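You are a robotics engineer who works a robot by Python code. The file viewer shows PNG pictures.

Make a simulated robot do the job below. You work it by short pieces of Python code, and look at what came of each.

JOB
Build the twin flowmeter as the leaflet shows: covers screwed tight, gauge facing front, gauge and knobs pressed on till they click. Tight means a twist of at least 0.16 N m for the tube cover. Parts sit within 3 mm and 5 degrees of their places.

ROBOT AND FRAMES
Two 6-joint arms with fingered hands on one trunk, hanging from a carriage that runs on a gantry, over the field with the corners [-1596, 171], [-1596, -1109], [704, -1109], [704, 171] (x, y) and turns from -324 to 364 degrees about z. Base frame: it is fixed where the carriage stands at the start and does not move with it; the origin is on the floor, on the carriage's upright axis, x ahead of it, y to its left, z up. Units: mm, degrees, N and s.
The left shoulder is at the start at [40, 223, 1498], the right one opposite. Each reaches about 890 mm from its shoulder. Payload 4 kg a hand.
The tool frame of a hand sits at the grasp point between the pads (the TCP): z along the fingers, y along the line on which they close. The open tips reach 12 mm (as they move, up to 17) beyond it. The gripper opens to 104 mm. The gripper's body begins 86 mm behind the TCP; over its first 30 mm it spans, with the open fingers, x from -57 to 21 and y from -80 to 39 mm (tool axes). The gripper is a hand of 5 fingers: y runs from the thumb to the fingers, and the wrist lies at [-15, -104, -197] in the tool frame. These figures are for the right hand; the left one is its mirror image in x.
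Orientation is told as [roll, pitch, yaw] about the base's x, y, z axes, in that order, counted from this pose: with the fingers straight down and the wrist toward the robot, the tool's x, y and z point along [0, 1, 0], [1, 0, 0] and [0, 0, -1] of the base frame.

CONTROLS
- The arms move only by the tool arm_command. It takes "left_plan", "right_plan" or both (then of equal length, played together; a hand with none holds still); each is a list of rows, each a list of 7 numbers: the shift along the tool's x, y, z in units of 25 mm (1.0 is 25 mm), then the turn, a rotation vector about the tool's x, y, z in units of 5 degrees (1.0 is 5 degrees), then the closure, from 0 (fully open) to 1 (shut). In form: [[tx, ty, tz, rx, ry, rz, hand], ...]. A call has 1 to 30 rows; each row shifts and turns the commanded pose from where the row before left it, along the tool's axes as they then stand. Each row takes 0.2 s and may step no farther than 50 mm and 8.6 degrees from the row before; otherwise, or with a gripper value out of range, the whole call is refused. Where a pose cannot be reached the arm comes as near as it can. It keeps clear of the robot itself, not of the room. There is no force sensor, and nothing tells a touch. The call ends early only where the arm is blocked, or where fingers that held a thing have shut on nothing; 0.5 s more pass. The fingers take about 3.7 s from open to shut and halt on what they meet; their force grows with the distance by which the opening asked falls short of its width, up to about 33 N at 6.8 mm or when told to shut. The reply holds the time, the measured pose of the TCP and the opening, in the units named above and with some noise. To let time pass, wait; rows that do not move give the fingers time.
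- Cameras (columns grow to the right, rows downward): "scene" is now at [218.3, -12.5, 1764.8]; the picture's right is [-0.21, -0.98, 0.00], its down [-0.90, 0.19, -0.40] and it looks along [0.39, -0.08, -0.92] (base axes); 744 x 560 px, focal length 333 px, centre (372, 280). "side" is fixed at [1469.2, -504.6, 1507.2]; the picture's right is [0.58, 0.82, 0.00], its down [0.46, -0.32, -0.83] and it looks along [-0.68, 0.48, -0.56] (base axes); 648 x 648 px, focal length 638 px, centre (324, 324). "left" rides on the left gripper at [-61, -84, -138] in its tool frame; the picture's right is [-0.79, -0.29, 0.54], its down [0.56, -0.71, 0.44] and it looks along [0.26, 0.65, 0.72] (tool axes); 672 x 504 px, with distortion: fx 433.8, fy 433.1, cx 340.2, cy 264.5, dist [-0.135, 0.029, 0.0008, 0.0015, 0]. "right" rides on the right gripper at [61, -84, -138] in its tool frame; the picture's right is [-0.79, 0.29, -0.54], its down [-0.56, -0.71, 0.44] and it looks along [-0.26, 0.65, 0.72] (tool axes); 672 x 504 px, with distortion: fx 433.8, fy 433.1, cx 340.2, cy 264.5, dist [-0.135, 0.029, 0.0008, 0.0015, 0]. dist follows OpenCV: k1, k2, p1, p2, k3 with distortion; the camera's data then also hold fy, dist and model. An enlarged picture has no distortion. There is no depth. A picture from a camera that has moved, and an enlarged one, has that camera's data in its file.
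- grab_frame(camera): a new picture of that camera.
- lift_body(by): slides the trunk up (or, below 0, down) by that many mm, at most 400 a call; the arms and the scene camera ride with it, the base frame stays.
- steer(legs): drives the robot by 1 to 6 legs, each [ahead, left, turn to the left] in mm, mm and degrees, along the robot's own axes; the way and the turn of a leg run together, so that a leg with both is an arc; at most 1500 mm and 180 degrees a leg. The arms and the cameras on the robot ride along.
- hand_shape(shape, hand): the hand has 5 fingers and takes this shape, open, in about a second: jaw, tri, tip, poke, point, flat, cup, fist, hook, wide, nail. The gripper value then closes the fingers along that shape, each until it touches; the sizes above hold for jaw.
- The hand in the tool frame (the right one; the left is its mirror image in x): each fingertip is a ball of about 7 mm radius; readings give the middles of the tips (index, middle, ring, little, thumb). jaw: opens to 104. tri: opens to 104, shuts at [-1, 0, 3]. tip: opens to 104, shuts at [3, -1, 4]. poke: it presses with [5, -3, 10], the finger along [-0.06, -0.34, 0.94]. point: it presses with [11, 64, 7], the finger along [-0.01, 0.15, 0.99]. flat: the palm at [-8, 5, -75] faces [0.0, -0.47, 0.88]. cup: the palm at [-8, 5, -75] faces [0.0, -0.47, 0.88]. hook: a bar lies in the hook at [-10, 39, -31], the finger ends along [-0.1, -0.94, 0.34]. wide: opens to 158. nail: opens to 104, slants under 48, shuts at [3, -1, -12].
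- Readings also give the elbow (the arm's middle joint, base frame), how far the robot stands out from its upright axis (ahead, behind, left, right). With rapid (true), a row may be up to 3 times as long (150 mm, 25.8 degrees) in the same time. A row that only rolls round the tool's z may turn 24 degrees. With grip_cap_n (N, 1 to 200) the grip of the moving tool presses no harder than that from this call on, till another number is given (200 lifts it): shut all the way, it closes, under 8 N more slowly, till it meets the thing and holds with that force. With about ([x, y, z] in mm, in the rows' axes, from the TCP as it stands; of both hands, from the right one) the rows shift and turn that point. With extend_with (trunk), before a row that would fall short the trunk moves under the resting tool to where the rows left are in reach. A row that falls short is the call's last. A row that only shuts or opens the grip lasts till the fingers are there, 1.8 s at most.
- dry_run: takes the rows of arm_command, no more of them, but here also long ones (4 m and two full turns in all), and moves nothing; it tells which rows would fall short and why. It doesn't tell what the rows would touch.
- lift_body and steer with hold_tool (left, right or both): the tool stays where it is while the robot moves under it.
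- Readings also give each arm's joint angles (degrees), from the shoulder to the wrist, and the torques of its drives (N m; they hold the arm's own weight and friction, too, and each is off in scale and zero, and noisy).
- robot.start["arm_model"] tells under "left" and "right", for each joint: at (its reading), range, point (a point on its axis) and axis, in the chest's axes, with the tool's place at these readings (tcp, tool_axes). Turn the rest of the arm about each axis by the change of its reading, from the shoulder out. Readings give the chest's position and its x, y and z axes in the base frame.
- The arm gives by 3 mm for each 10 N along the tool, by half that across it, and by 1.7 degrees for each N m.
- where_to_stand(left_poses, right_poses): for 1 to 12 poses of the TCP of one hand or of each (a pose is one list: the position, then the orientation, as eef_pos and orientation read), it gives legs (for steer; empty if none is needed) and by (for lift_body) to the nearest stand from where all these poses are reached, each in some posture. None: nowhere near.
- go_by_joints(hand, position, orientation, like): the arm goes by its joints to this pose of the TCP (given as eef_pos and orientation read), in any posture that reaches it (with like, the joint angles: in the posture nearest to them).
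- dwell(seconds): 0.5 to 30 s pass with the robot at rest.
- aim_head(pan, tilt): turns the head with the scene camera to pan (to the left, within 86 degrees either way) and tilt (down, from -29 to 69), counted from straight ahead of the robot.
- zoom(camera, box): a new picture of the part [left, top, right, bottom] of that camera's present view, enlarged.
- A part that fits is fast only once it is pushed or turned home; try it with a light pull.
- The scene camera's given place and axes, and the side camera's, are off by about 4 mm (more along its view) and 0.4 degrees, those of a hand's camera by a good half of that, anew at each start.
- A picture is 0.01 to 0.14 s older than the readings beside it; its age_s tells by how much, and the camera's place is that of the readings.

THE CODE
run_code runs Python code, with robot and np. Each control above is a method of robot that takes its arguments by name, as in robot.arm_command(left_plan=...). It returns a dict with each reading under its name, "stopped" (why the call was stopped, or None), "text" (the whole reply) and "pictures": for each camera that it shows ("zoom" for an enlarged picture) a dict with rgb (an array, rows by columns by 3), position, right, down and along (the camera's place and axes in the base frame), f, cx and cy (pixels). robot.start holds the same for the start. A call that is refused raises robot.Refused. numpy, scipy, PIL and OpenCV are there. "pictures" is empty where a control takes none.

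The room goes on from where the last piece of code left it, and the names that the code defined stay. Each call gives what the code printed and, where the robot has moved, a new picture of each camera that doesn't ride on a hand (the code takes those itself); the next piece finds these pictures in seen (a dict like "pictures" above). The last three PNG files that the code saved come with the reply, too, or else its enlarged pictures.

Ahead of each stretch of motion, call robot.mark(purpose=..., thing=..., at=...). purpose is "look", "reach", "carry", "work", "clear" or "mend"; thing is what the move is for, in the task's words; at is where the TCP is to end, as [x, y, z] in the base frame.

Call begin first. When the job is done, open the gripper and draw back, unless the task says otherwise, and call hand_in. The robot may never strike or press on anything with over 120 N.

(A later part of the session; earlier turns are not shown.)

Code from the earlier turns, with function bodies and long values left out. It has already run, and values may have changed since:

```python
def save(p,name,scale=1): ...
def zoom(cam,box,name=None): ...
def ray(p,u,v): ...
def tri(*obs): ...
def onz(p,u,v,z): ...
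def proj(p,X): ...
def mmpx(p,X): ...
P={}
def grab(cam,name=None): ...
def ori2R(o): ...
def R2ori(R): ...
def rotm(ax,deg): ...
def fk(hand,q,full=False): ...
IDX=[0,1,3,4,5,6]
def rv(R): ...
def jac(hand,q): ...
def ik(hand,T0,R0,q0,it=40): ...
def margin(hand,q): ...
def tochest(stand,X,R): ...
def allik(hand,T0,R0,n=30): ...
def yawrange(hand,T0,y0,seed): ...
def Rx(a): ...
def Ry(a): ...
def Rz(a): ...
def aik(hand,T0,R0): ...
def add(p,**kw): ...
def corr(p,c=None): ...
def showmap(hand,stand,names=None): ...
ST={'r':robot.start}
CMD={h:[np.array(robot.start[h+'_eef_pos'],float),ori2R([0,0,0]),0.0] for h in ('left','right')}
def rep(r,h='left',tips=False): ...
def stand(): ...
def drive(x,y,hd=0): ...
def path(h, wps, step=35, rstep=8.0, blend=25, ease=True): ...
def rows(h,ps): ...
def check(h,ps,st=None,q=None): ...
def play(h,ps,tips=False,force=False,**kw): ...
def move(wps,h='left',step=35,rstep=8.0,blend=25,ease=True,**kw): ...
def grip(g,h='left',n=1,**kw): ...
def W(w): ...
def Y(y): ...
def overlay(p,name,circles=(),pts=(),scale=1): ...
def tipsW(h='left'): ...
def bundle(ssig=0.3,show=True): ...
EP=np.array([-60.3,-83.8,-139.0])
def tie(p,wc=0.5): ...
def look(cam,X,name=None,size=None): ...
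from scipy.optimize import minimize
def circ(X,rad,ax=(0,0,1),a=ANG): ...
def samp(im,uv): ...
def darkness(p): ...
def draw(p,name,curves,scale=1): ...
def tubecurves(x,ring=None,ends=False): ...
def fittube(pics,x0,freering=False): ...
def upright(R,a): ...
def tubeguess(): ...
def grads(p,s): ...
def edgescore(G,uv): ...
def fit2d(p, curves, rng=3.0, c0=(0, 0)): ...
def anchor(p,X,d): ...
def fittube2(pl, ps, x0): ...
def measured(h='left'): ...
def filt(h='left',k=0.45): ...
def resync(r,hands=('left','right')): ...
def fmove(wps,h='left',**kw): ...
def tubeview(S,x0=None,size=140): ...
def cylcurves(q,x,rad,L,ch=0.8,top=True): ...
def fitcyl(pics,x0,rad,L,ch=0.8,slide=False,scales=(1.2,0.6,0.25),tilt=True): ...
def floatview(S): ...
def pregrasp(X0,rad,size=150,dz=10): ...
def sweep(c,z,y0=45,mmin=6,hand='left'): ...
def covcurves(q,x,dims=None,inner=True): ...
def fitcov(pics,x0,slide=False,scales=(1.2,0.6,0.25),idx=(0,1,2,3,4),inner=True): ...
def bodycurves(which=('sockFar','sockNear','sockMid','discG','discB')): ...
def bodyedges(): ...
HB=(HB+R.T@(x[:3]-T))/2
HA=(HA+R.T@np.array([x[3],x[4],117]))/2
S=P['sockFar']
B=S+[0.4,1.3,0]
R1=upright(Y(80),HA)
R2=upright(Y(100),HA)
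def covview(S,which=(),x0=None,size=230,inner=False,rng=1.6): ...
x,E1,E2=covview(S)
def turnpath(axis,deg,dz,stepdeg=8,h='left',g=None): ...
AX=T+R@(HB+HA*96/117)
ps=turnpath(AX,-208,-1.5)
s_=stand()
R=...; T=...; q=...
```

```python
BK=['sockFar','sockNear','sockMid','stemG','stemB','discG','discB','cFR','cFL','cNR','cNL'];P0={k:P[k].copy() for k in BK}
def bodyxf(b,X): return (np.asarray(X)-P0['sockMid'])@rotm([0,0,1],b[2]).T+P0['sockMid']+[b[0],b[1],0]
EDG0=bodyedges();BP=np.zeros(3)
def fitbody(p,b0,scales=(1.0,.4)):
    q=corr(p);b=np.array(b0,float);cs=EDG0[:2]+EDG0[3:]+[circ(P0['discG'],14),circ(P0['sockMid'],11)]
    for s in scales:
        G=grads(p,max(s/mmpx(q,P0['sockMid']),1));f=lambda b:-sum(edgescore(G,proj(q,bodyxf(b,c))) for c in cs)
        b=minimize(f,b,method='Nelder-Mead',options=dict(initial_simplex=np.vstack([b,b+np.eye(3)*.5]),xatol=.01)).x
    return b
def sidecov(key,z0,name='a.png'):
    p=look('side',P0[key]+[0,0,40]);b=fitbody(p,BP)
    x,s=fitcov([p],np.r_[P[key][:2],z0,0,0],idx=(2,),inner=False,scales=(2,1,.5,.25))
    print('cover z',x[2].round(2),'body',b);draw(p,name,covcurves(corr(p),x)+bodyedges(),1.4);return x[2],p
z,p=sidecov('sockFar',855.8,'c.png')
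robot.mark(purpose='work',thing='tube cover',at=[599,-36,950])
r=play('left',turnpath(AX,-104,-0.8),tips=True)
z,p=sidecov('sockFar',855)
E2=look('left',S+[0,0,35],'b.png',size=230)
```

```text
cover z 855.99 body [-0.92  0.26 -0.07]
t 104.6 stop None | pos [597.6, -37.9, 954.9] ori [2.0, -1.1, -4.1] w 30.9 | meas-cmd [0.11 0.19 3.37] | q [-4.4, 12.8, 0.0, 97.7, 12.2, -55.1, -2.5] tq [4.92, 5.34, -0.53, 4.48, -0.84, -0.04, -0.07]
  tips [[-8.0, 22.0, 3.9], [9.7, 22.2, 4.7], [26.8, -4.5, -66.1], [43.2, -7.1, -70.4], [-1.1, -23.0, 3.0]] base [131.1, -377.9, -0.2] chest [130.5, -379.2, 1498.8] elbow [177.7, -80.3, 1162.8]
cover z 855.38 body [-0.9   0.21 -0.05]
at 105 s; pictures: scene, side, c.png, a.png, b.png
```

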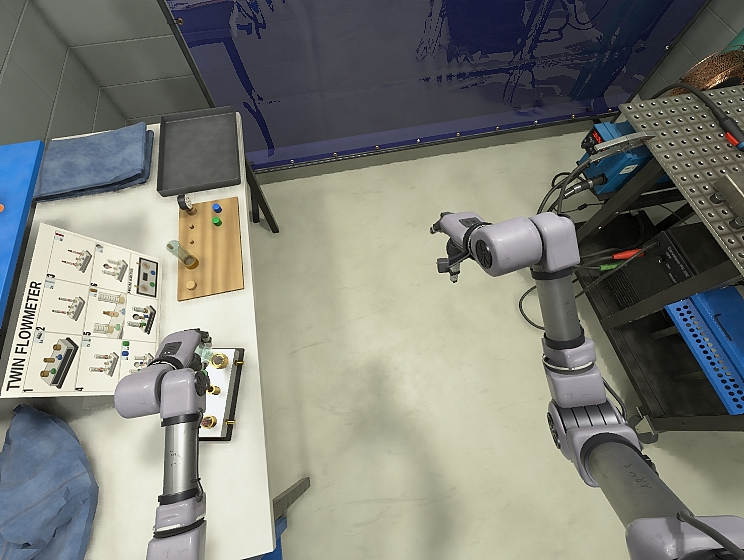

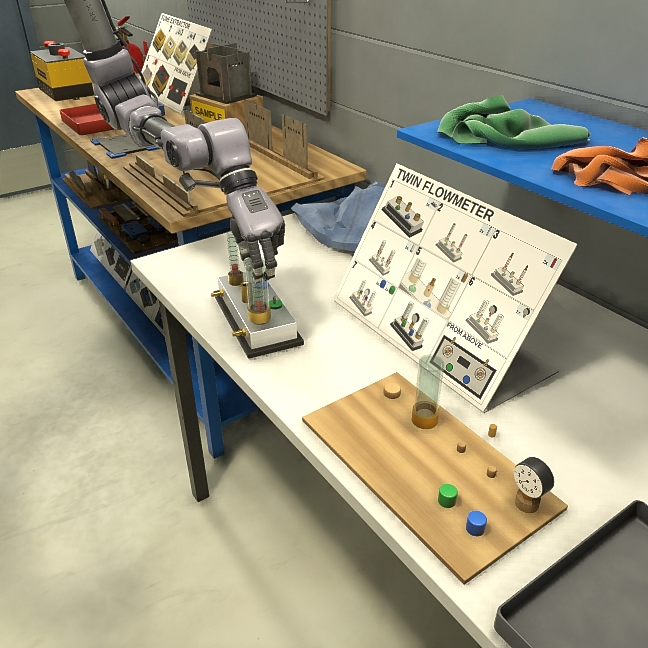

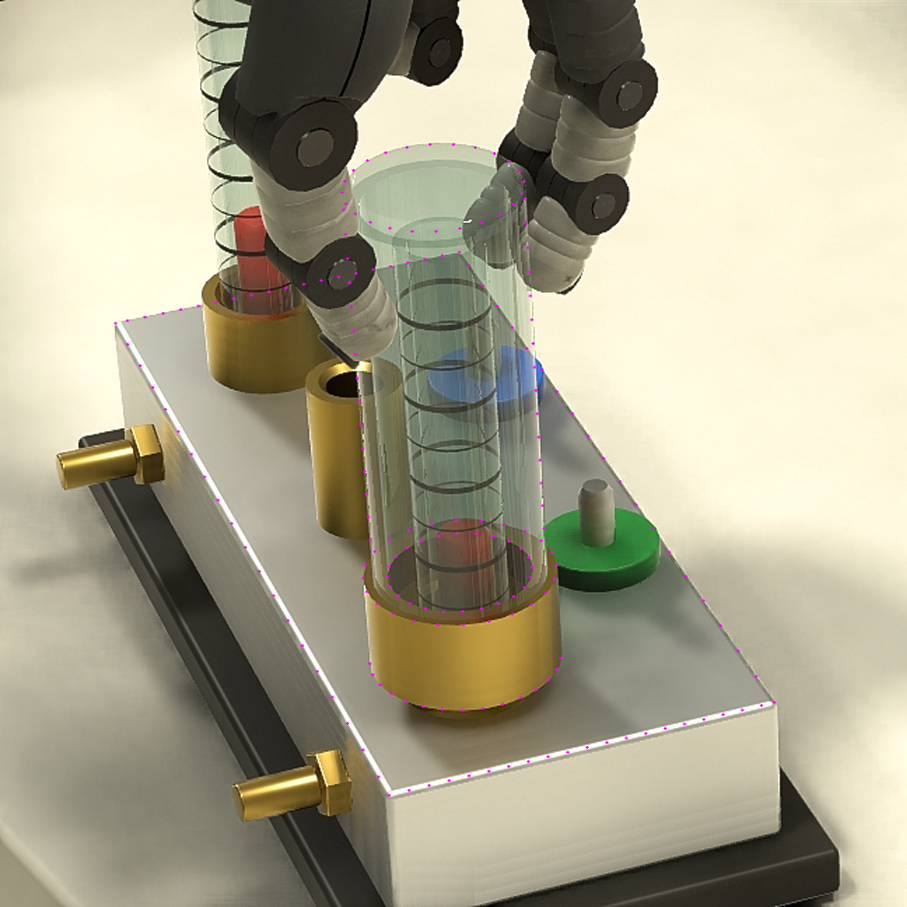

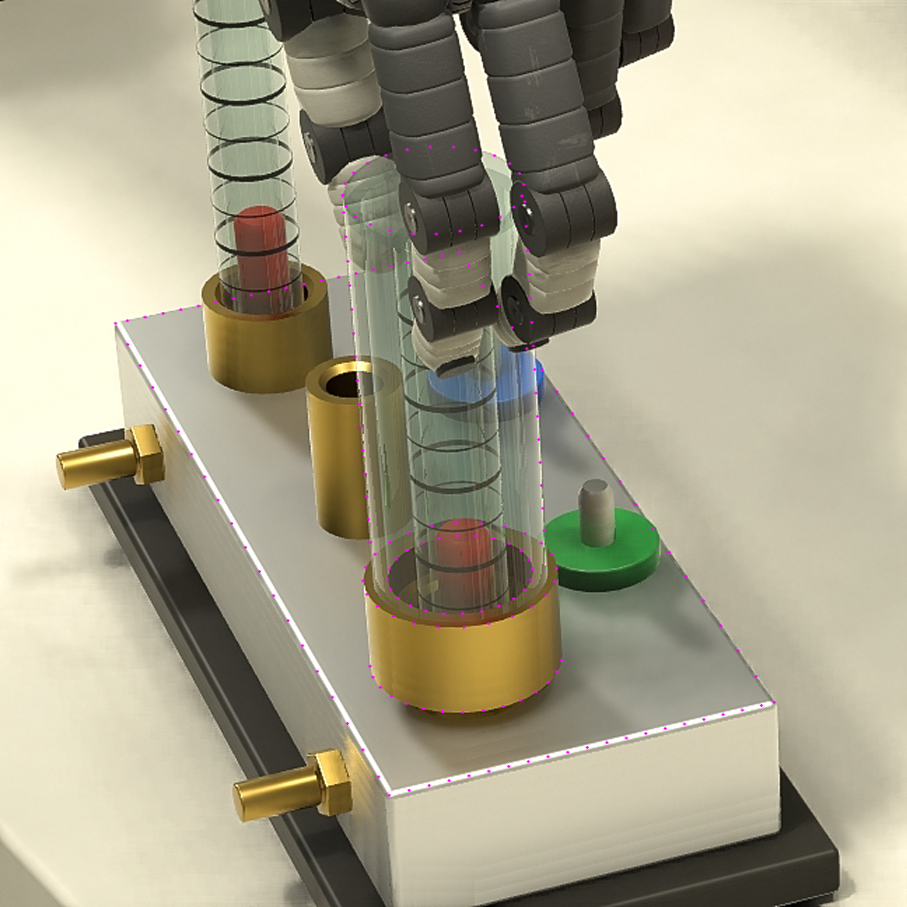

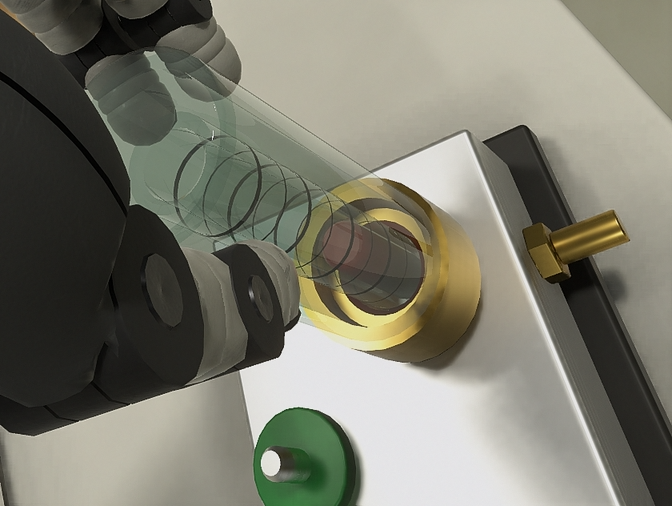

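```python
r=play('left',turnpath(AX,-104,-0.2),tips=True)
z,p=sidecov('sockFar',855)
E2=look('left',S+[0,0,35],'b.png',size=230)
```

```text
t 107.8 stop None | pos [596.4, -34.1, 953.1] ori [1.9, -0.8, -108.5] w 30.9 | meas-cmd [-0.46 -0.2   1.77] | q [26.3, 19.5, 0.0, 61.0, 52.5, -103.9, -113.8] tq [13.44, 6.71, -0.49, 4.62, -0.36, -0.14, -0.01]
  tips [[-6.7, 22.0, 3.7], [9.7, 22.2, 4.7], [26.8, -4.5, -66.1], [43.2, -7.1, -70.4], [0.4, -23.2, 2.7]] base [131.1, -377.9, -0.2] chest [130.3, -379.0, 1498.8] elbow [343.3, -41.7, 1220.7]
cover z 854.82 body [-0.95  0.27 -0.09]
at 108 s; pictures: scene, side, a.png, b.png
```

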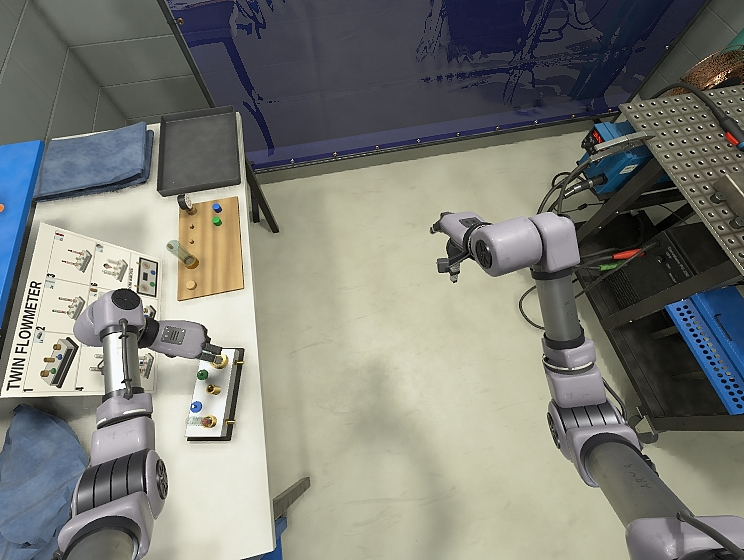

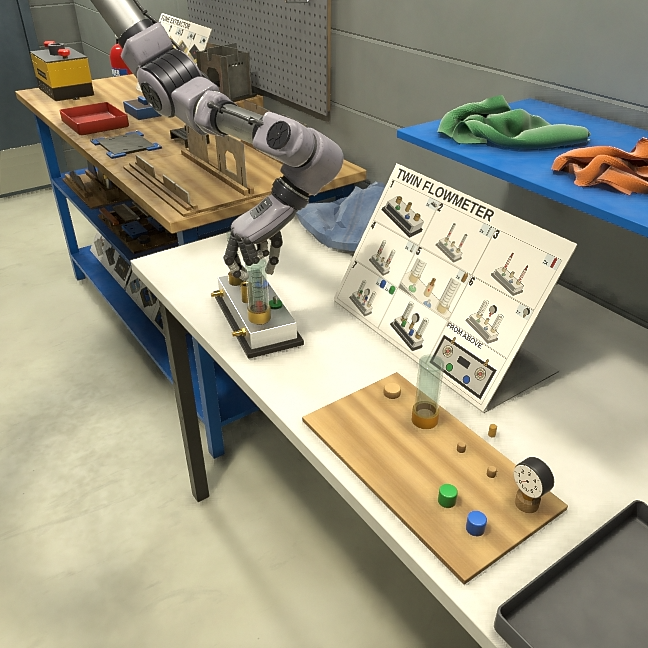

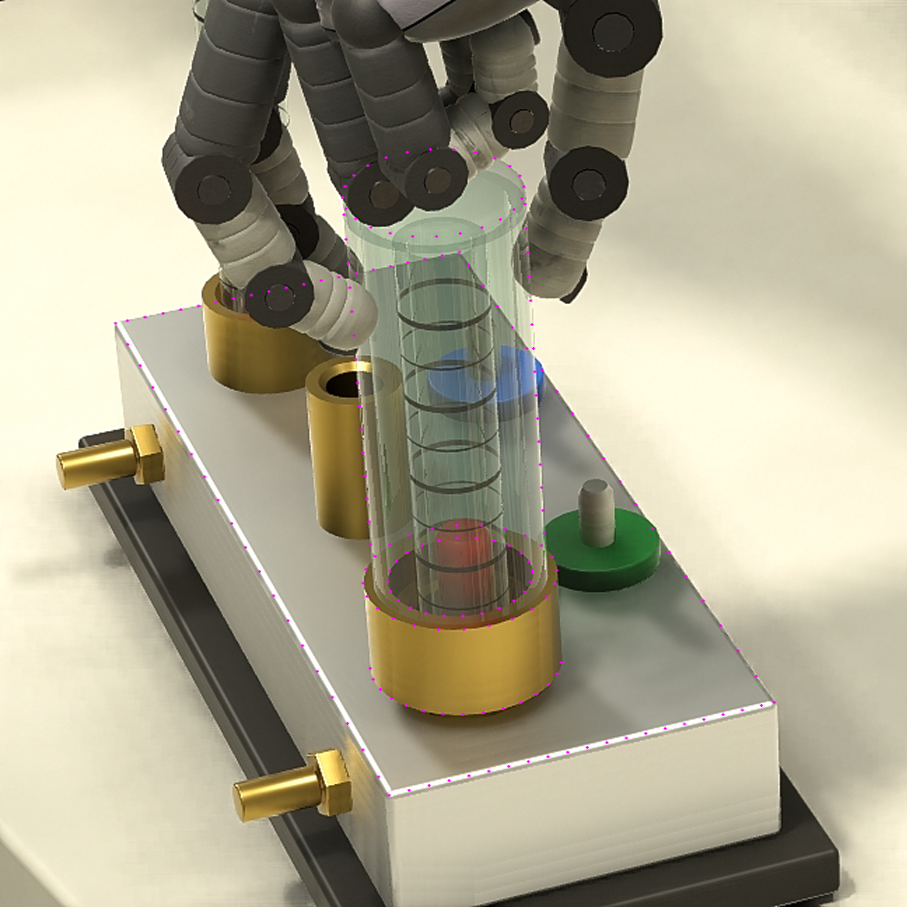

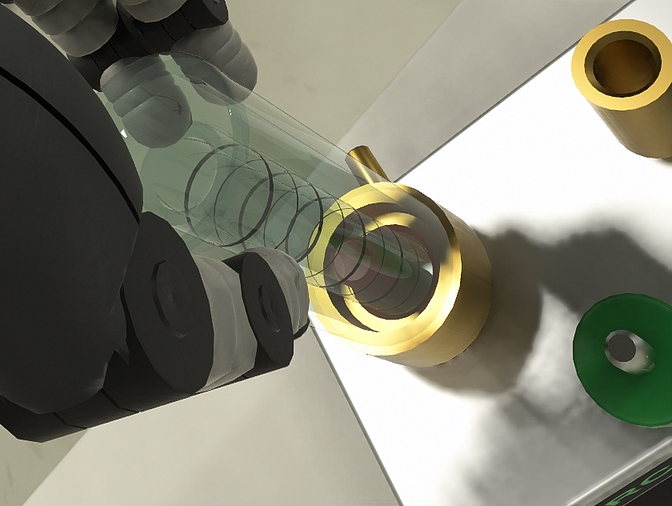

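```python
def rows(h,ps):
    T,R,_=CMD[h];out=[]
    for T2,R2,g in ps:
        v=np.r_[R.T@(T2-T)/25,np.degrees(rv(R.T@R2))/5];v[np.abs(v)<1e-6]=0
        out.append([*map(float,v),float(g)]);T,R=T2,R2
    return out
def rewind(axis,z,y1,cap=14,wopen=60):
    T,R,g=CMD['left'];y0=R2ori(R)[2];g=W(wopen);T1=np.r_[axis[:2],z]
    ps=[(T,R,g),(T1,Y(y0+6),g)]
    n=int(np.ceil((y1-y0-6)/14))+1;w=np.ones(n);w[-1]=.35;w[-2]=.75
    ps+=[(T1,Y(y0+6+(y1-y0-6)*t),g) for t in np.cumsum(w)/w.sum()]+[(T1,Y(y1),1.0)]
    return play('left',ps,tips=True,grip_cap_n=cap)
AX=np.array([598.8,-35.5])
r=rewind(AX,952.5,120)
z,p=sidecov('sockFar',854.8,'c.png')
r=play('left',turnpath(AX,-114,-1.2),tips=True)
z,p=sidecov('sockFar',854)
E2=look('left',S+[0,0,35],'b.png',size=230)
```

```text
t 115.1 stop None | pos [597.6, -35.3, 954.6] ori [0.2, -0.2, 119.8] w 29.4 | meas-cmd [-1.2  0.2  2.1] | q [22.2, -3.0, 0.0, 59.9, -34.3, -102.1, 120.5] tq [14.6, -0.3, -0.54, 4.88, -1.33, -0.38, 0.1]
  tips [[-6.7, 22.0, 3.7], [10.7, 19.4, 4.0], [26.7, -7.6, -59.2], [41.7, -9.4, -64.7], [0.1, -24.2, 3.0]] base [131.1, -377.9, -0.2] chest [130.2, -379.1, 1498.8] elbow [328.4, -176.1, 1192.0]
cover z 854.89 body [-0.91  0.26 -0.08]
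t 118.7 stop None | pos [598.1, -36.0, 953.9] ori [-0.2, -0.3, 5.8] w 30.8 | meas-cmd [-0.7 -0.5  2.6] | q [-3.8, 11.1, 0.0, 96.6, 5.6, -55.8, 9.2] tq [5.94, 4.73, -0.45, 4.52, -0.89, -0.01, -0.03]
  tips [[-6.7, 22.0, 3.7], [10.0, 19.7, 3.2], [26.6, -5.3, -65.6], [43.1, -7.1, -70.6], [1.1, -23.7, 2.0]] base [131.1, -377.9, -0.2] chest [130.5, -379.2, 1498.7] elbow [180.6, -90.2, 1159.0]
cover z 854.18 body [-0.9   0.21 -0.04]
at 119 s; pictures: scene, side, c.png, a.png, b.png
```

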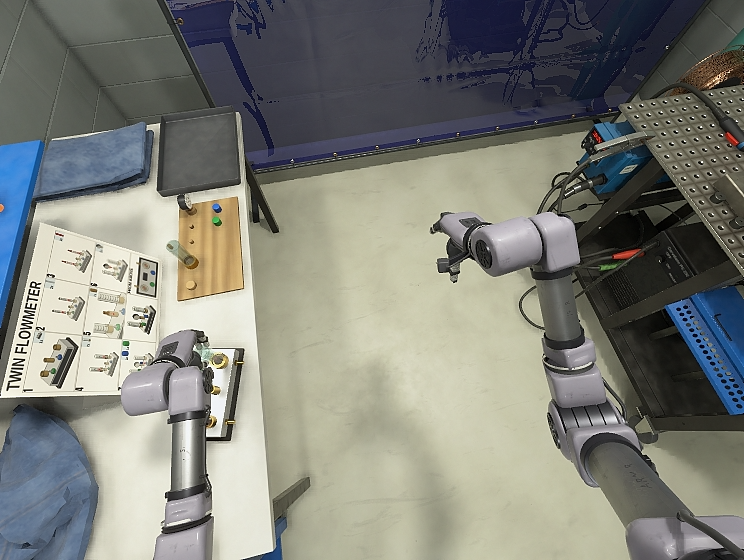

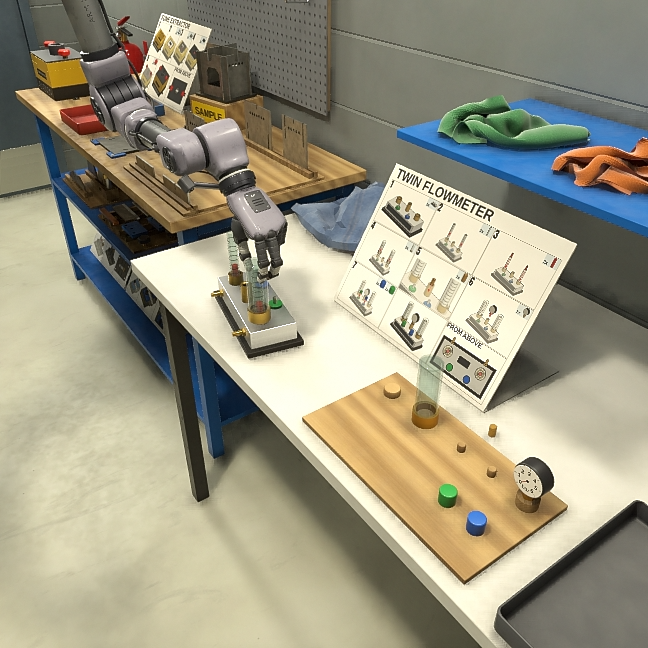

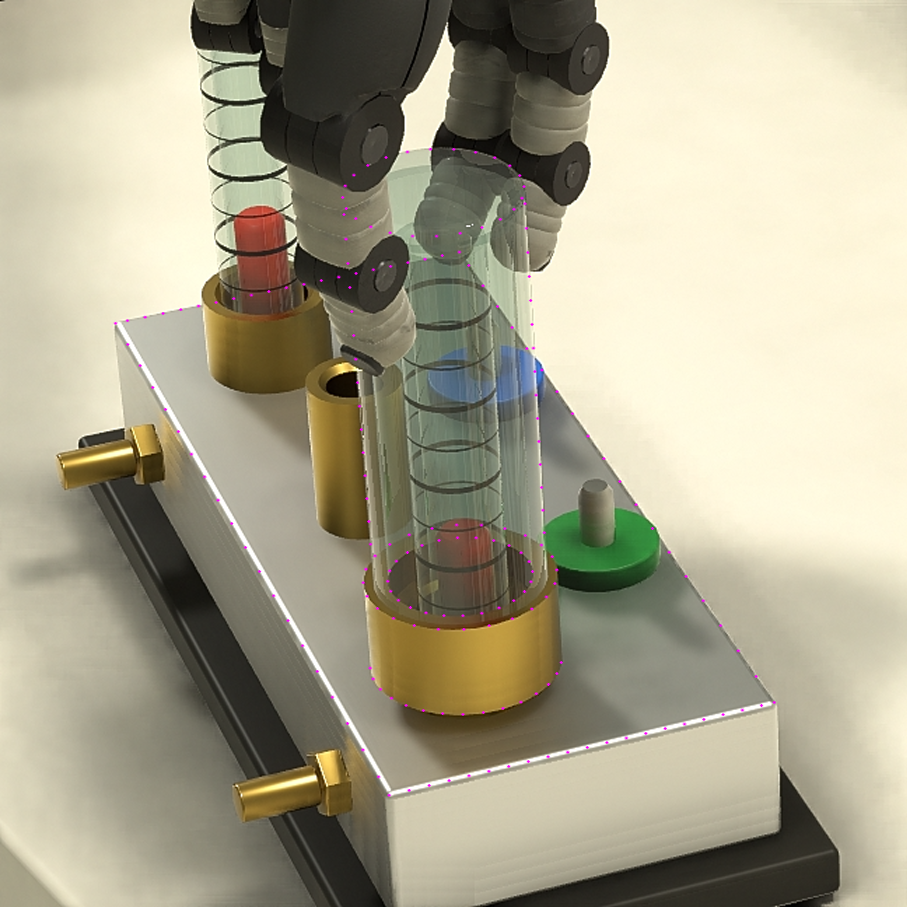

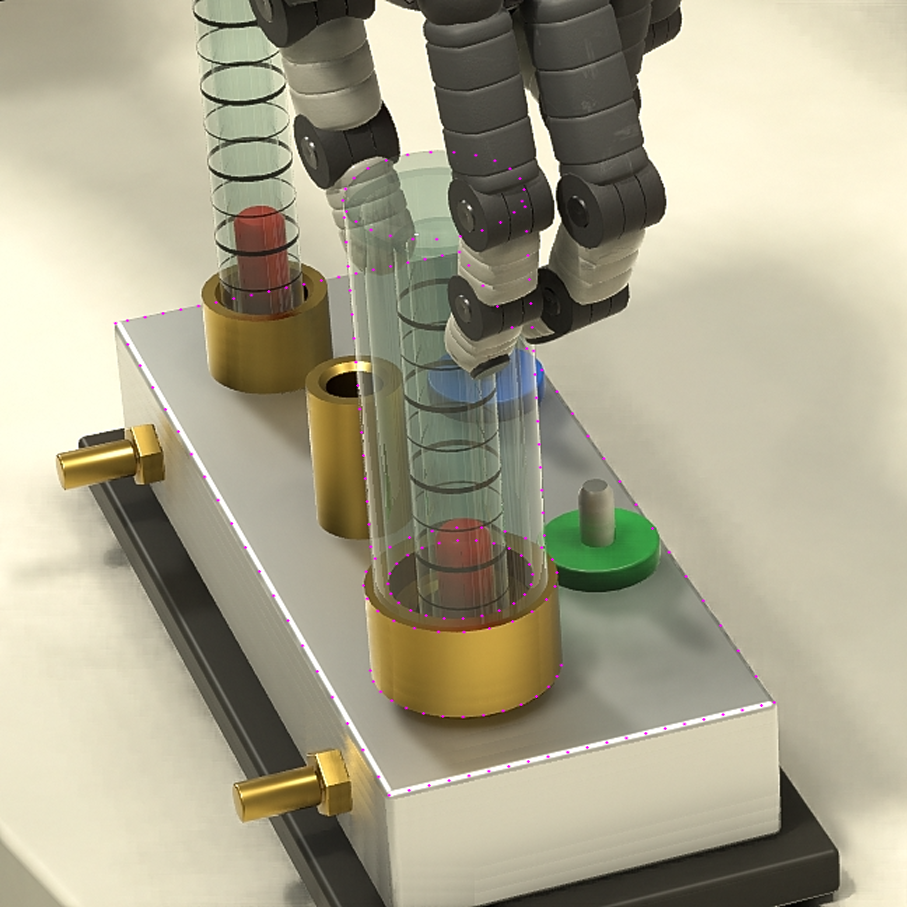

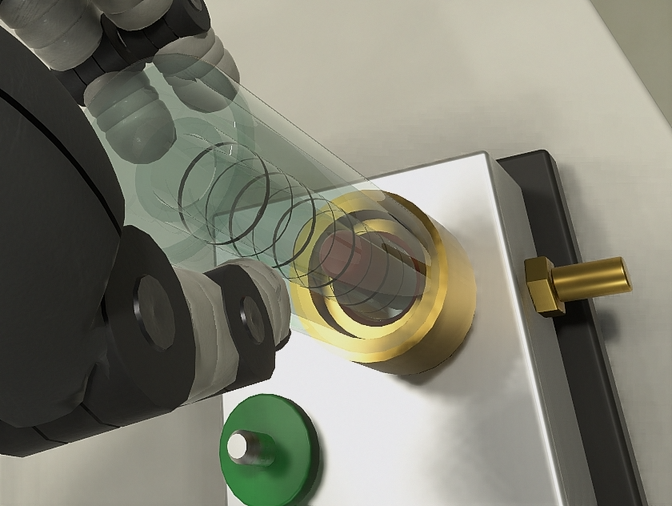

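```python
r=play('left',turnpath(AX,-114,-0.2),tips=True)
z,p=sidecov('sockFar',854)
E2=look('left',S+[0,0,35],'b.png',size=230)
```

```text
t 122.5 stop None | pos [598.4, -36.4, 952.7] ori [-0.1, -0.2, -108.1] w 30.7 | meas-cmd [-0.4 -0.9  1.6] | q [27.7, 18.5, 0.0, 59.0, 50.0, -104.3, -113.2] tq [12.77, 7.01, -0.61, 4.09, -0.52, -0.71, 0.07]
  tips [[-6.7, 22.0, 3.7], [10.1, 21.4, 4.0], [26.6, -5.3, -65.6], [43.1, -7.1, -70.6], [0.5, -23.5, 2.8]] base [131.1, -377.9, -0.2] chest [130.5, -379.1, 1498.8] elbow [351.7, -49.2, 1224.7]
cover z 853.54 body [-0.94  0.29 -0.09]
at 122 s; pictures: scene, side, a.png, b.png
```

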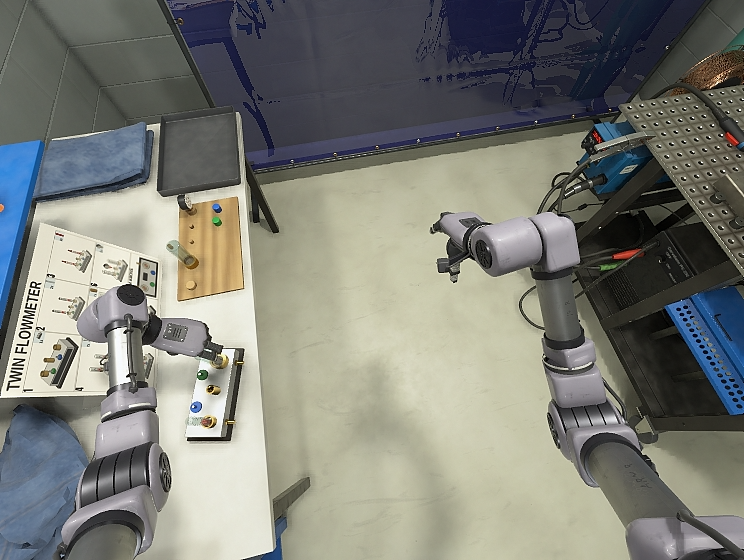

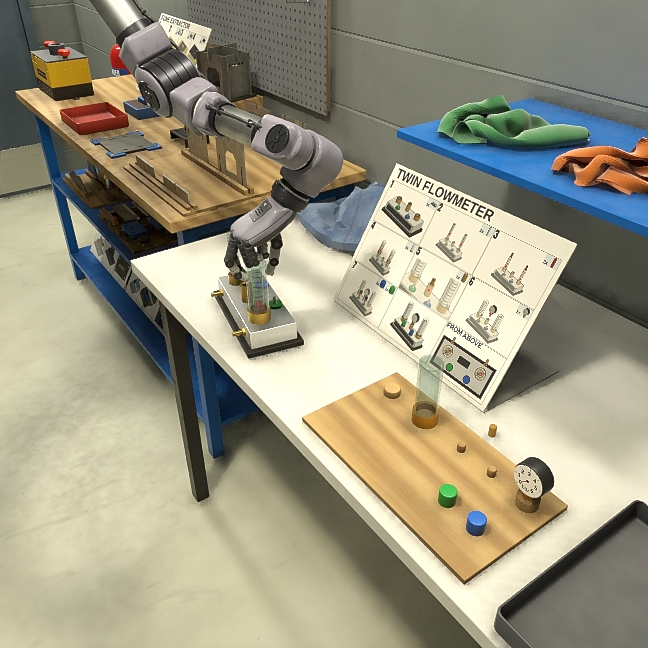

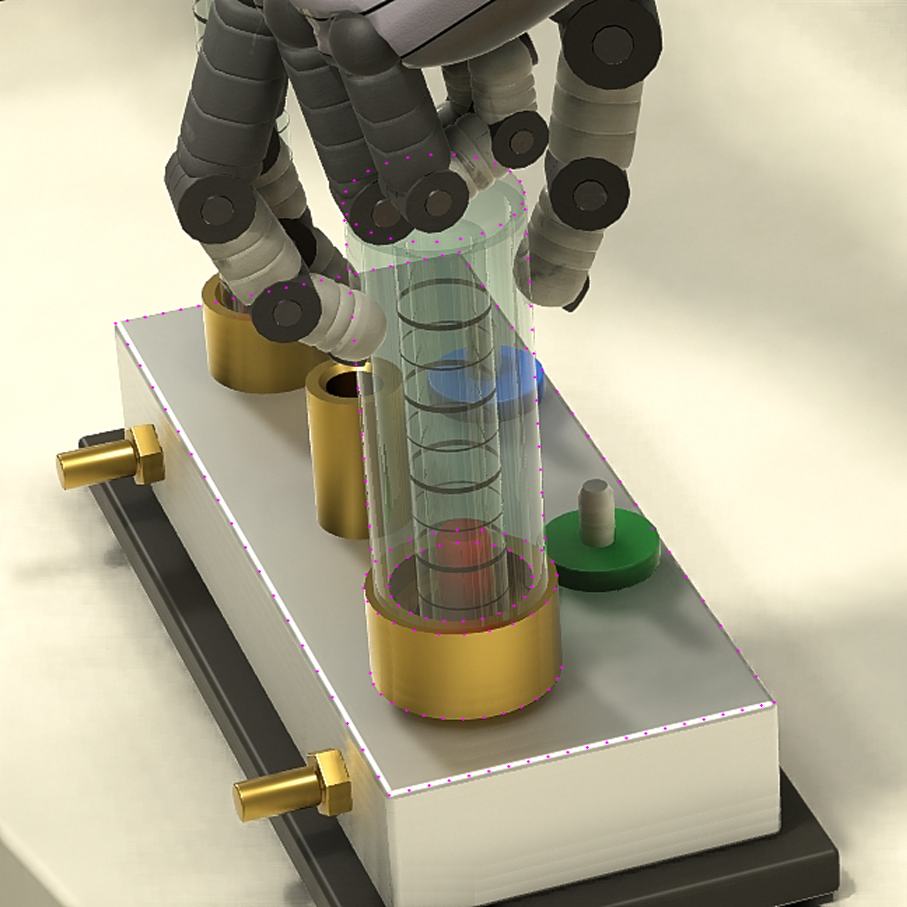

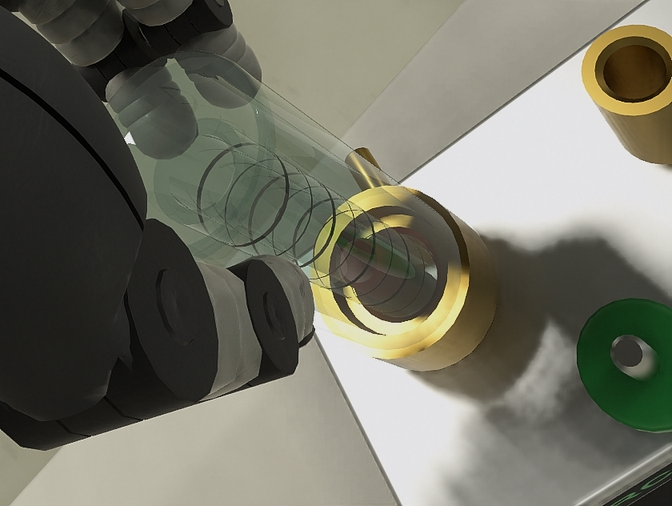

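```python
def strokes(key,z,nmax=2,y1=120,halves=(114,114)):
    for i in range(nmax):
        r=rewind(AX,z+97.5,y1)
        for j,d in enumerate(halves):
            r=play('left',turnpath(AX,-d,-d/180-(0.3 if j==0 else 0)),tips=True)
            z2,p=sidecov(key,z-d/180);b=fitbody(p,BP);dz=z-z2;z=z2;print('   sank',round(dz,2),'of',round(d/180,2))
            if dz<0.7*d/180 or abs(b[2]-BP[2])>0.7: return z,True
    return z,False
z,done=strokes('sockFar',z,2);print(z,done)
E2=look('left',S+[0,0,35],'b.png',size=230)
```

```text
t 129.9 stop None | pos [596.8, -34.6, 952.9] ori [0.0, -0.1, 120.0] w 29.3 | meas-cmd [-2.    0.9   1.86] | q [22.1, -2.9, 0.0, 59.6, -34.2, -101.6, 120.9] tq [13.91, -0.44, -0.56, 5.28, -1.24, -0.42, -0.04]
  tips [[-7.0, 20.0, 4.4], [9.6, 19.7, 4.0], [26.3, -7.1, -60.5], [41.8, -8.7, -66.0], [0.5, -26.4, 3.0]] base [131.1, -377.9, -0.2] chest [130.2, -379.0, 1498.8] elbow [325.8, -175.3, 1189.0]
t 133.8 stop None | pos [600.2, -35.7, 951.1] ori [0.1, -0.3, 5.9] w 30.4 | meas-cmd [ 1.4 -0.2  1. ] | q [-3.6, 10.9, 0.0, 96.0, 5.4, -55.4, 8.9] tq [5.5, 3.99, -0.48, 4.01, -0.91, -0.08, -0.11]
  tips [[-6.6, 21.6, 4.4], [9.6, 19.7, 4.0], [27.1, -4.0, -66.1], [42.8, -6.8, -70.4], [0.0, -24.8, 2.8]] base [131.1, -377.9, -0.2] chest [130.5, -379.1, 1498.8] elbow [184.7, -92.0, 1159.7]
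cover z 852.93 body [-0.91  0.22 -0.06]
   sank 0.61 of 0.63
t 137.4 stop None | pos [599.0, -35.3, 950.7] ori [0.3, -0.4, -108.0] w 30.4 | meas-cmd [0.2  0.2  1.23] | q [27.6, 18.6, 0.0, 58.9, 50.4, -104.0, -113.4] tq [15.13, 7.82, -0.56, 4.08, -1.08, -0.72, 0.08]
  tips [[-6.6, 21.6, 4.4], [10.3, 21.3, 3.7], [27.1, -4.0, -66.1], [42.8, -6.8, -70.4], [1.1, -24.9, 1.4]] base [131.1, -377.9, -0.2] chest [130.3, -379.4, 1498.8] elbow [353.1, -49.3, 1222.9]
cover z 852.32 body [-0.96  0.26 -0.09]
   sank 0.61 of 0.63
t 145.1 stop None | pos [596.9, -35.9, 950.2] ori [0.0, -0.1, 119.7] w 30.8 | meas-cmd [-1.9  -0.4   0.38] | q [21.9, -3.0, 0.0, 59.6, -34.4, -101.2, 120.9] tq [14.69, -0.41, -0.83, 5.32, -1.36, -0.43, 0.05]
  tips [[-6.6, 21.6, 4.4], [10.8, 19.4, 2.5], [26.5, -6.4, -61.8], [41.9, -9.9, -67.1], [-0.5, -25.1, 2.1]] base [131.1, -377.9, -0.2] chest [130.2, -379.1, 1498.8] elbow [327.3, -174.6, 1187.2]
t 148.9 stop None | pos [598.9, -35.4, 950.6] ori [0.3, -0.5, 5.6] w 27.8 | meas-cmd [0.1  0.1  1.71] | q [-3.7, 11.0, 0.0, 95.9, 5.5, -55.0, 8.8] tq [6.3, 2.95, -0.73, 6.51, -0.74, 0.12, 0.02]
  tips [[-6.6, 21.6, 4.4], [9.9, 18.7, 3.6], [27.7, -4.2, -66.5], [42.8, -6.9, -71.1], [1.6, -24.5, 2.7]] base [131.1, -377.9, -0.2] chest [130.5, -379.0, 1498.7] elbow [179.4, -88.3, 1159.9]
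cover z 851.66 body [-0.9   0.23 -0.06]
   sank 0.66 of 0.63
t 152.4 stop None | pos [599.4, -37.3, 949.0] ori [0.1, -0.4, -108.0] w 28.3 | meas-cmd [ 0.6  -1.8   0.75] | q [28.1, 18.3, 0.0, 57.8, 49.9, -103.8, -113.8] tq [14.06, 7.88, -0.6, 4.24, -0.87, -0.87, 0.1]
  tips [[-6.6, 21.6, 4.4], [9.9, 18.7, 3.6], [27.7, -4.2, -66.5], [42.8, -6.9, -71.1], [0.3, -25.0, 2.6]] base [131.1, -377.9, -0.2] chest [130.5, -379.5, 1498.8] elbow [351.2, -49.1, 1224.5]
cover z 850.94 body [-0.93  0.28 -0.09]
   sank 0.72 of 0.63
850.9393229166667 False
at 152 s; pictures: scene, side, a.png, b.png
```

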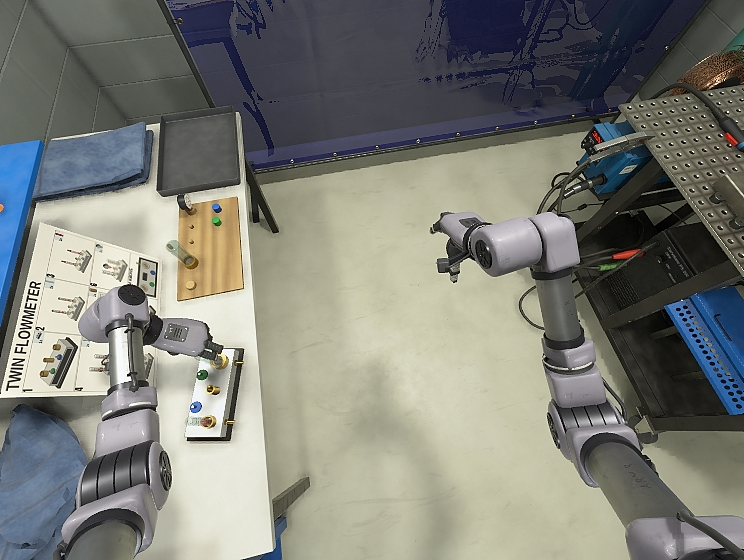

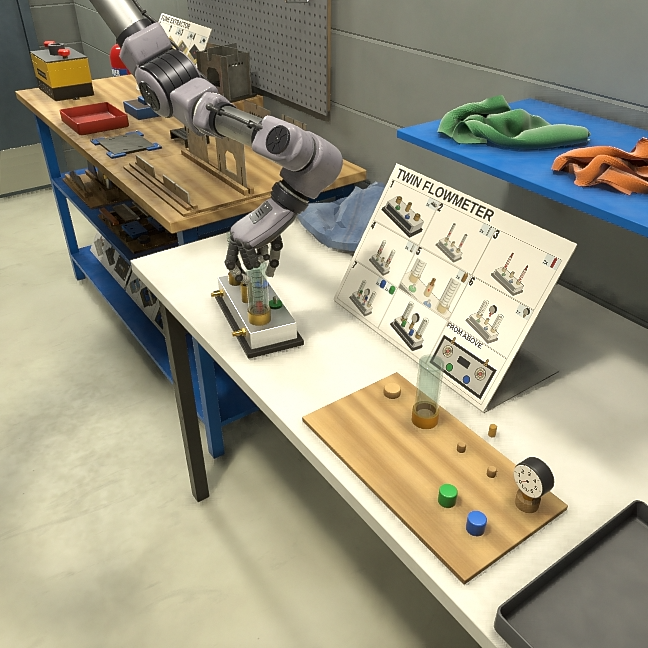

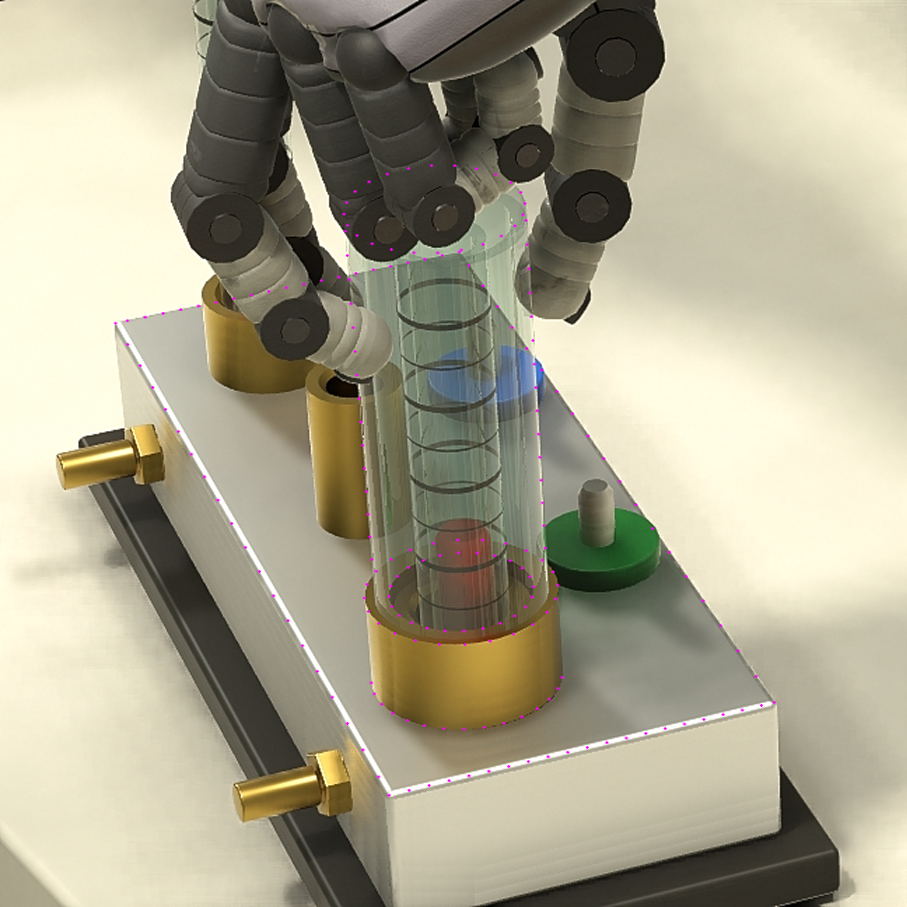

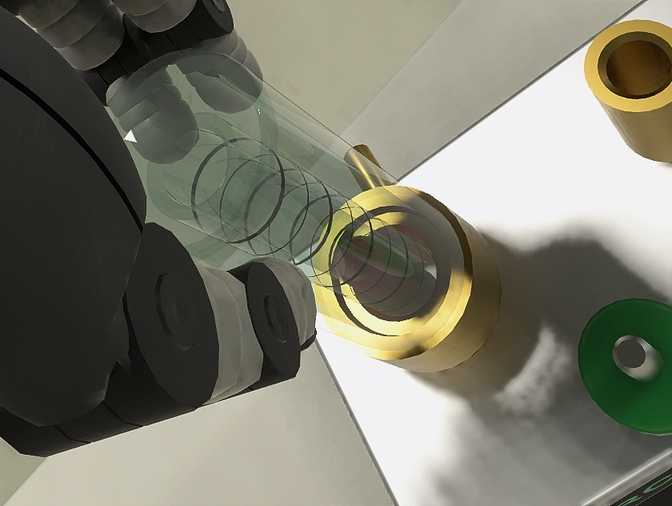

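```python
def laststroke(key,z,chunks,y1=120,re=True):
    if re: r=rewind(AX,z+97.5,y1)
    ze=z
    for j,d in enumerate(chunks):
        r=play('left',turnpath(AX,-d,-d/180-(0.5 if j==0 and re else 0)),tips=True);ze-=d/180
        z,p=sidecov(key,ze);b=fitbody(p,BP);print('   lag',round(z-ze,2))
        if z-ze>0.2 or abs(b[2]-BP[2])>0.7: return z,True
    return z,False
z,done=laststroke('sockFar',z,(70,50,36,36,36));print(z,done)
E2=look('left',S+[0,0,35],'b.png',size=230)
```

```text
t 159.9 stop None | pos [597.0, -35.3, 950.5] ori [0.1, 0.0, 119.9] w 31.0 | meas-cmd [-1.8   0.2   2.06] | q [22.1, -2.9, 0.0, 59.1, -34.0, -101.2, 121.2] tq [14.43, -0.22, -0.66, 5.1, -1.37, -0.47, 0.07]
  tips [[-6.6, 21.6, 4.4], [9.6, 19.5, 4.1], [25.5, -7.7, -60.5], [42.8, -9.0, -66.2], [-0.1, -25.4, 2.8]] base [131.1, -377.9, -0.2] chest [130.2, -379.1, 1498.8] elbow [330.0, -172.7, 1191.7]
t 162.3 stop None | pos [598.6, -34.2, 948.0] ori [0.3, -0.3, 49.9] w 30.6 | meas-cmd [-0.2   1.3   0.45] | q [1.3, -0.1, 0.0, 86.7, -31.0, -65.7, 57.5] tq [8.02, 1.45, -0.82, 6.08, -1.41, -0.03, -0.09]
  tips [[-6.6, 21.6, 4.4], [9.4, 18.4, 3.4], [26.5, -5.1, -66.6], [42.8, -7.1, -69.7], [-1.5, -24.0, 2.3]] base [131.1, -377.9, -0.2] chest [130.4, -379.1, 1498.8] elbow [209.5, -158.8, 1153.9]
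cover z 850.62 body [-0.92  0.23 -0.09]
   lag 0.07
t 164.1 stop None | pos [598.9, -34.7, 948.9] ori [0.3, -0.2, 0.0] w 30.1 | meas-cmd [0.1  0.8  1.63] | q [-3.7, 12.6, 0.0, 96.1, 10.9, -55.0, 2.3] tq [6.17, 5.31, -0.65, 6.07, -1.03, 0.13, -0.07]
  tips [[-6.3, 21.5, 4.3], [10.3, 19.7, 3.5], [26.5, -5.1, -66.6], [42.8, -7.1, -69.7], [1.0, -23.3, 2.0]] base [131.2, -377.9, -0.2] chest [130.6, -379.2, 1498.8] elbow [179.0, -83.8, 1162.4]
cover z 850.35 body [-0.9   0.21 -0.04]
   lag 0.07
t 165.6 stop None | pos [598.9, -35.0, 948.8] ori [0.2, -0.1, -35.9] w 30.1 | meas-cmd [0.1  0.5  1.73] | q [1.0, 22.5, 0.0, 92.2, 45.0, -63.1, -39.6] tq [7.62, 7.33, -0.54, 5.04, -0.16, -0.55, 0.09]
  tips [[-6.3, 21.5, 4.3], [10.3, 19.7, 3.5], [26.5, -5.1, -66.6], [42.8, -7.1, -69.7], [0.3, -24.0, 1.2]] base [131.1, -377.9, -0.2] chest [130.8, -379.1, 1498.8] elbow [209.9, -24.2, 1180.2]
cover z 850.04 body [-0.91  0.29 -0.08]
   lag -0.03
t 167.2 stop None | pos [601.0, -34.7, 948.6] ori [0.4, -0.1, -71.8] w 30.4 | meas-cmd [2.2  0.8  1.73] | q [13.3, 23.8, 0.0, 77.8, 59.2, -83.2, -77.9] tq [10.95, 8.08, -0.44, 4.66, -0.21, -1.04, -0.08]
  tips [[-6.3, 21.5, 4.3], [10.3, 19.7, 3.5], [26.5, -5.1, -66.6], [42.8, -7.1, -69.7], [-2.3, -24.2, 3.3]] base [131.1, -377.9, -0.2] chest [130.6, -379.3, 1498.8] elbow [275.2, -20.4, 1198.4]
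cover z 850.0 body [-0.94  0.28 -0.08]
   lag 0.13
t 168.7 stop None | pos [603.0, -37.2, 949.2] ori [0.6, 0.0, -107.5] w 29.8 | meas-cmd [ 4.2  -1.7   2.53] | q [28.0, 18.4, 0.0, 58.1, 49.9, -103.2, -113.6] tq [13.18, 8.6, -0.5, 3.71, -1.07, -2.39, 0.11]
  tips [[-8.0, 21.8, 3.4], [9.9, 18.0, 3.1], [26.5, -5.1, -66.6], [42.8, -7.1, -69.7], [1.9, -22.9, 1.8]] base [131.2, -377.9, -0.2] chest [131.0, -379.6, 1498.7] elbow [351.7, -48.2, 1226.0]
cover z 849.94 body [-0.97  0.28 -0.1 ]
   lag 0.27
849.9382812499998 True
at 169 s; pictures: scene, side, a.png, b.png
```

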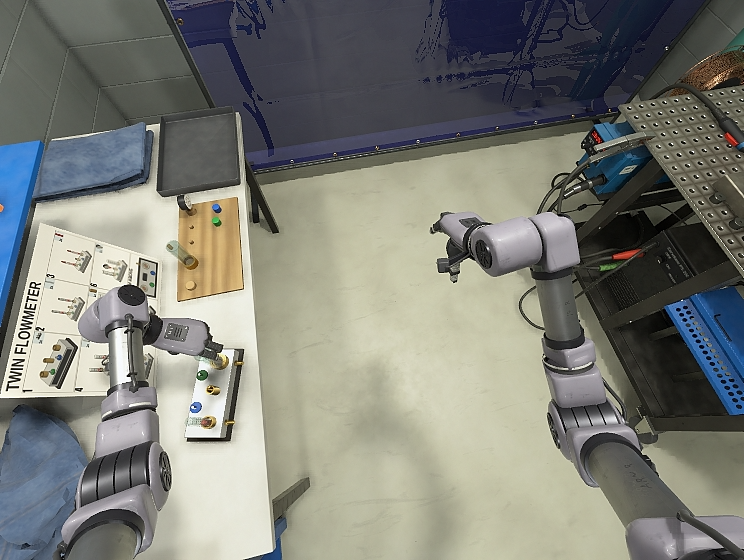

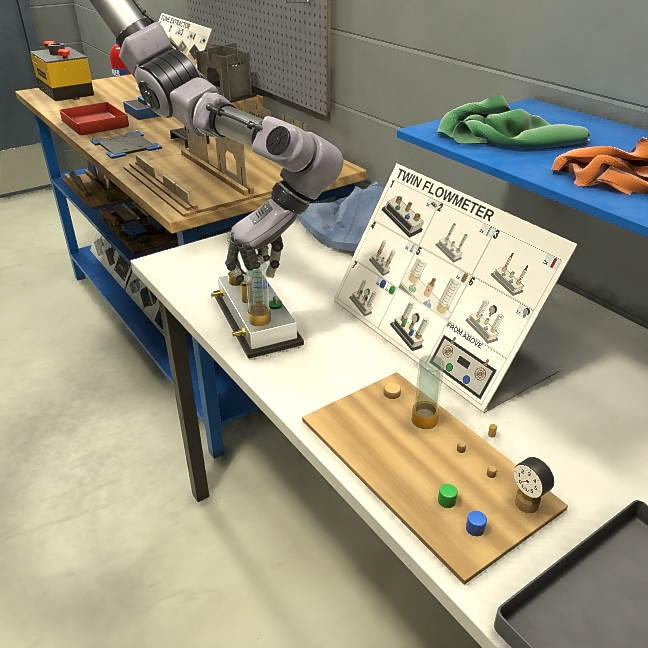

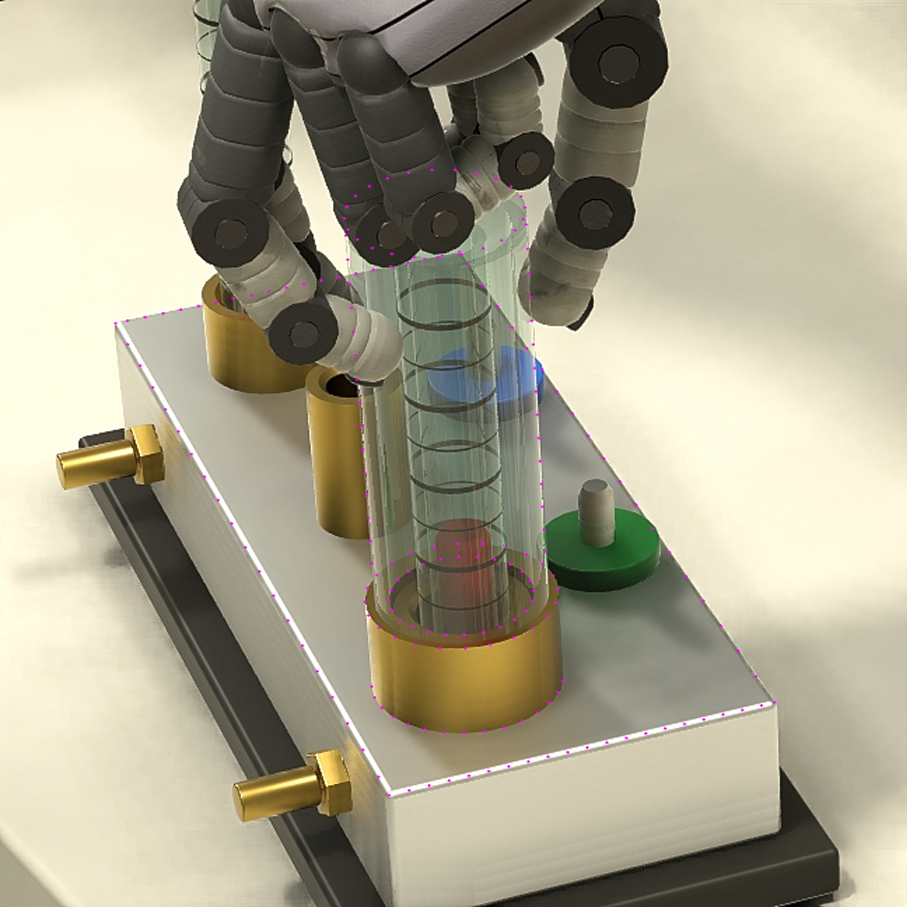

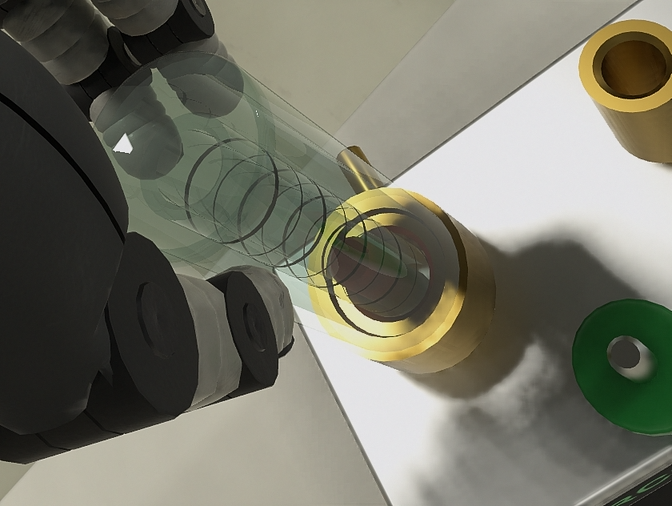

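```python
def wrench(q,dtau,off=(0,0,0)):
    T,Rt,pts,axs=fk('left',q,True);C=T+np.array(off)
    J=np.vstack([np.cross(axs[IDX],C-pts[IDX]).T/1000.,axs[IDX].T])
    sg=np.array([1.0,.7,.5,.15,.15,.06]);A=J.T/sg[:,None];b=np.array(dtau)[IDX]/sg
    Pr=np.diag(1/np.array([30,30,30,.1,.1,3.])**2);Cv=np.linalg.inv(A.T@A+Pr)
    return Cv@A.T@b,np.sqrt(np.diag(Cv))
r=ST['r'];TQ1=np.array(r['left_joint torques'])
base=np.mean([[12.77,7.01,0,4.09,-.52,-.71,.07],[15.13,7.82,0,4.08,-1.08,-.72,.08],[14.06,7.88,0,4.24,-.87,-.87,.1]],0)
print(wrench(r['left_joint angles'],TQ1-base,(-4,1.5,-3)))
```

```text
(array([-5.54,  0.61,  4.65,  0.  ,  0.  , -0.31]), array([0.72, 0.64, 1.29, 0.1 , 0.1 , 0.09]))
at 169 s; pictures: none, as the robot has not moved
```

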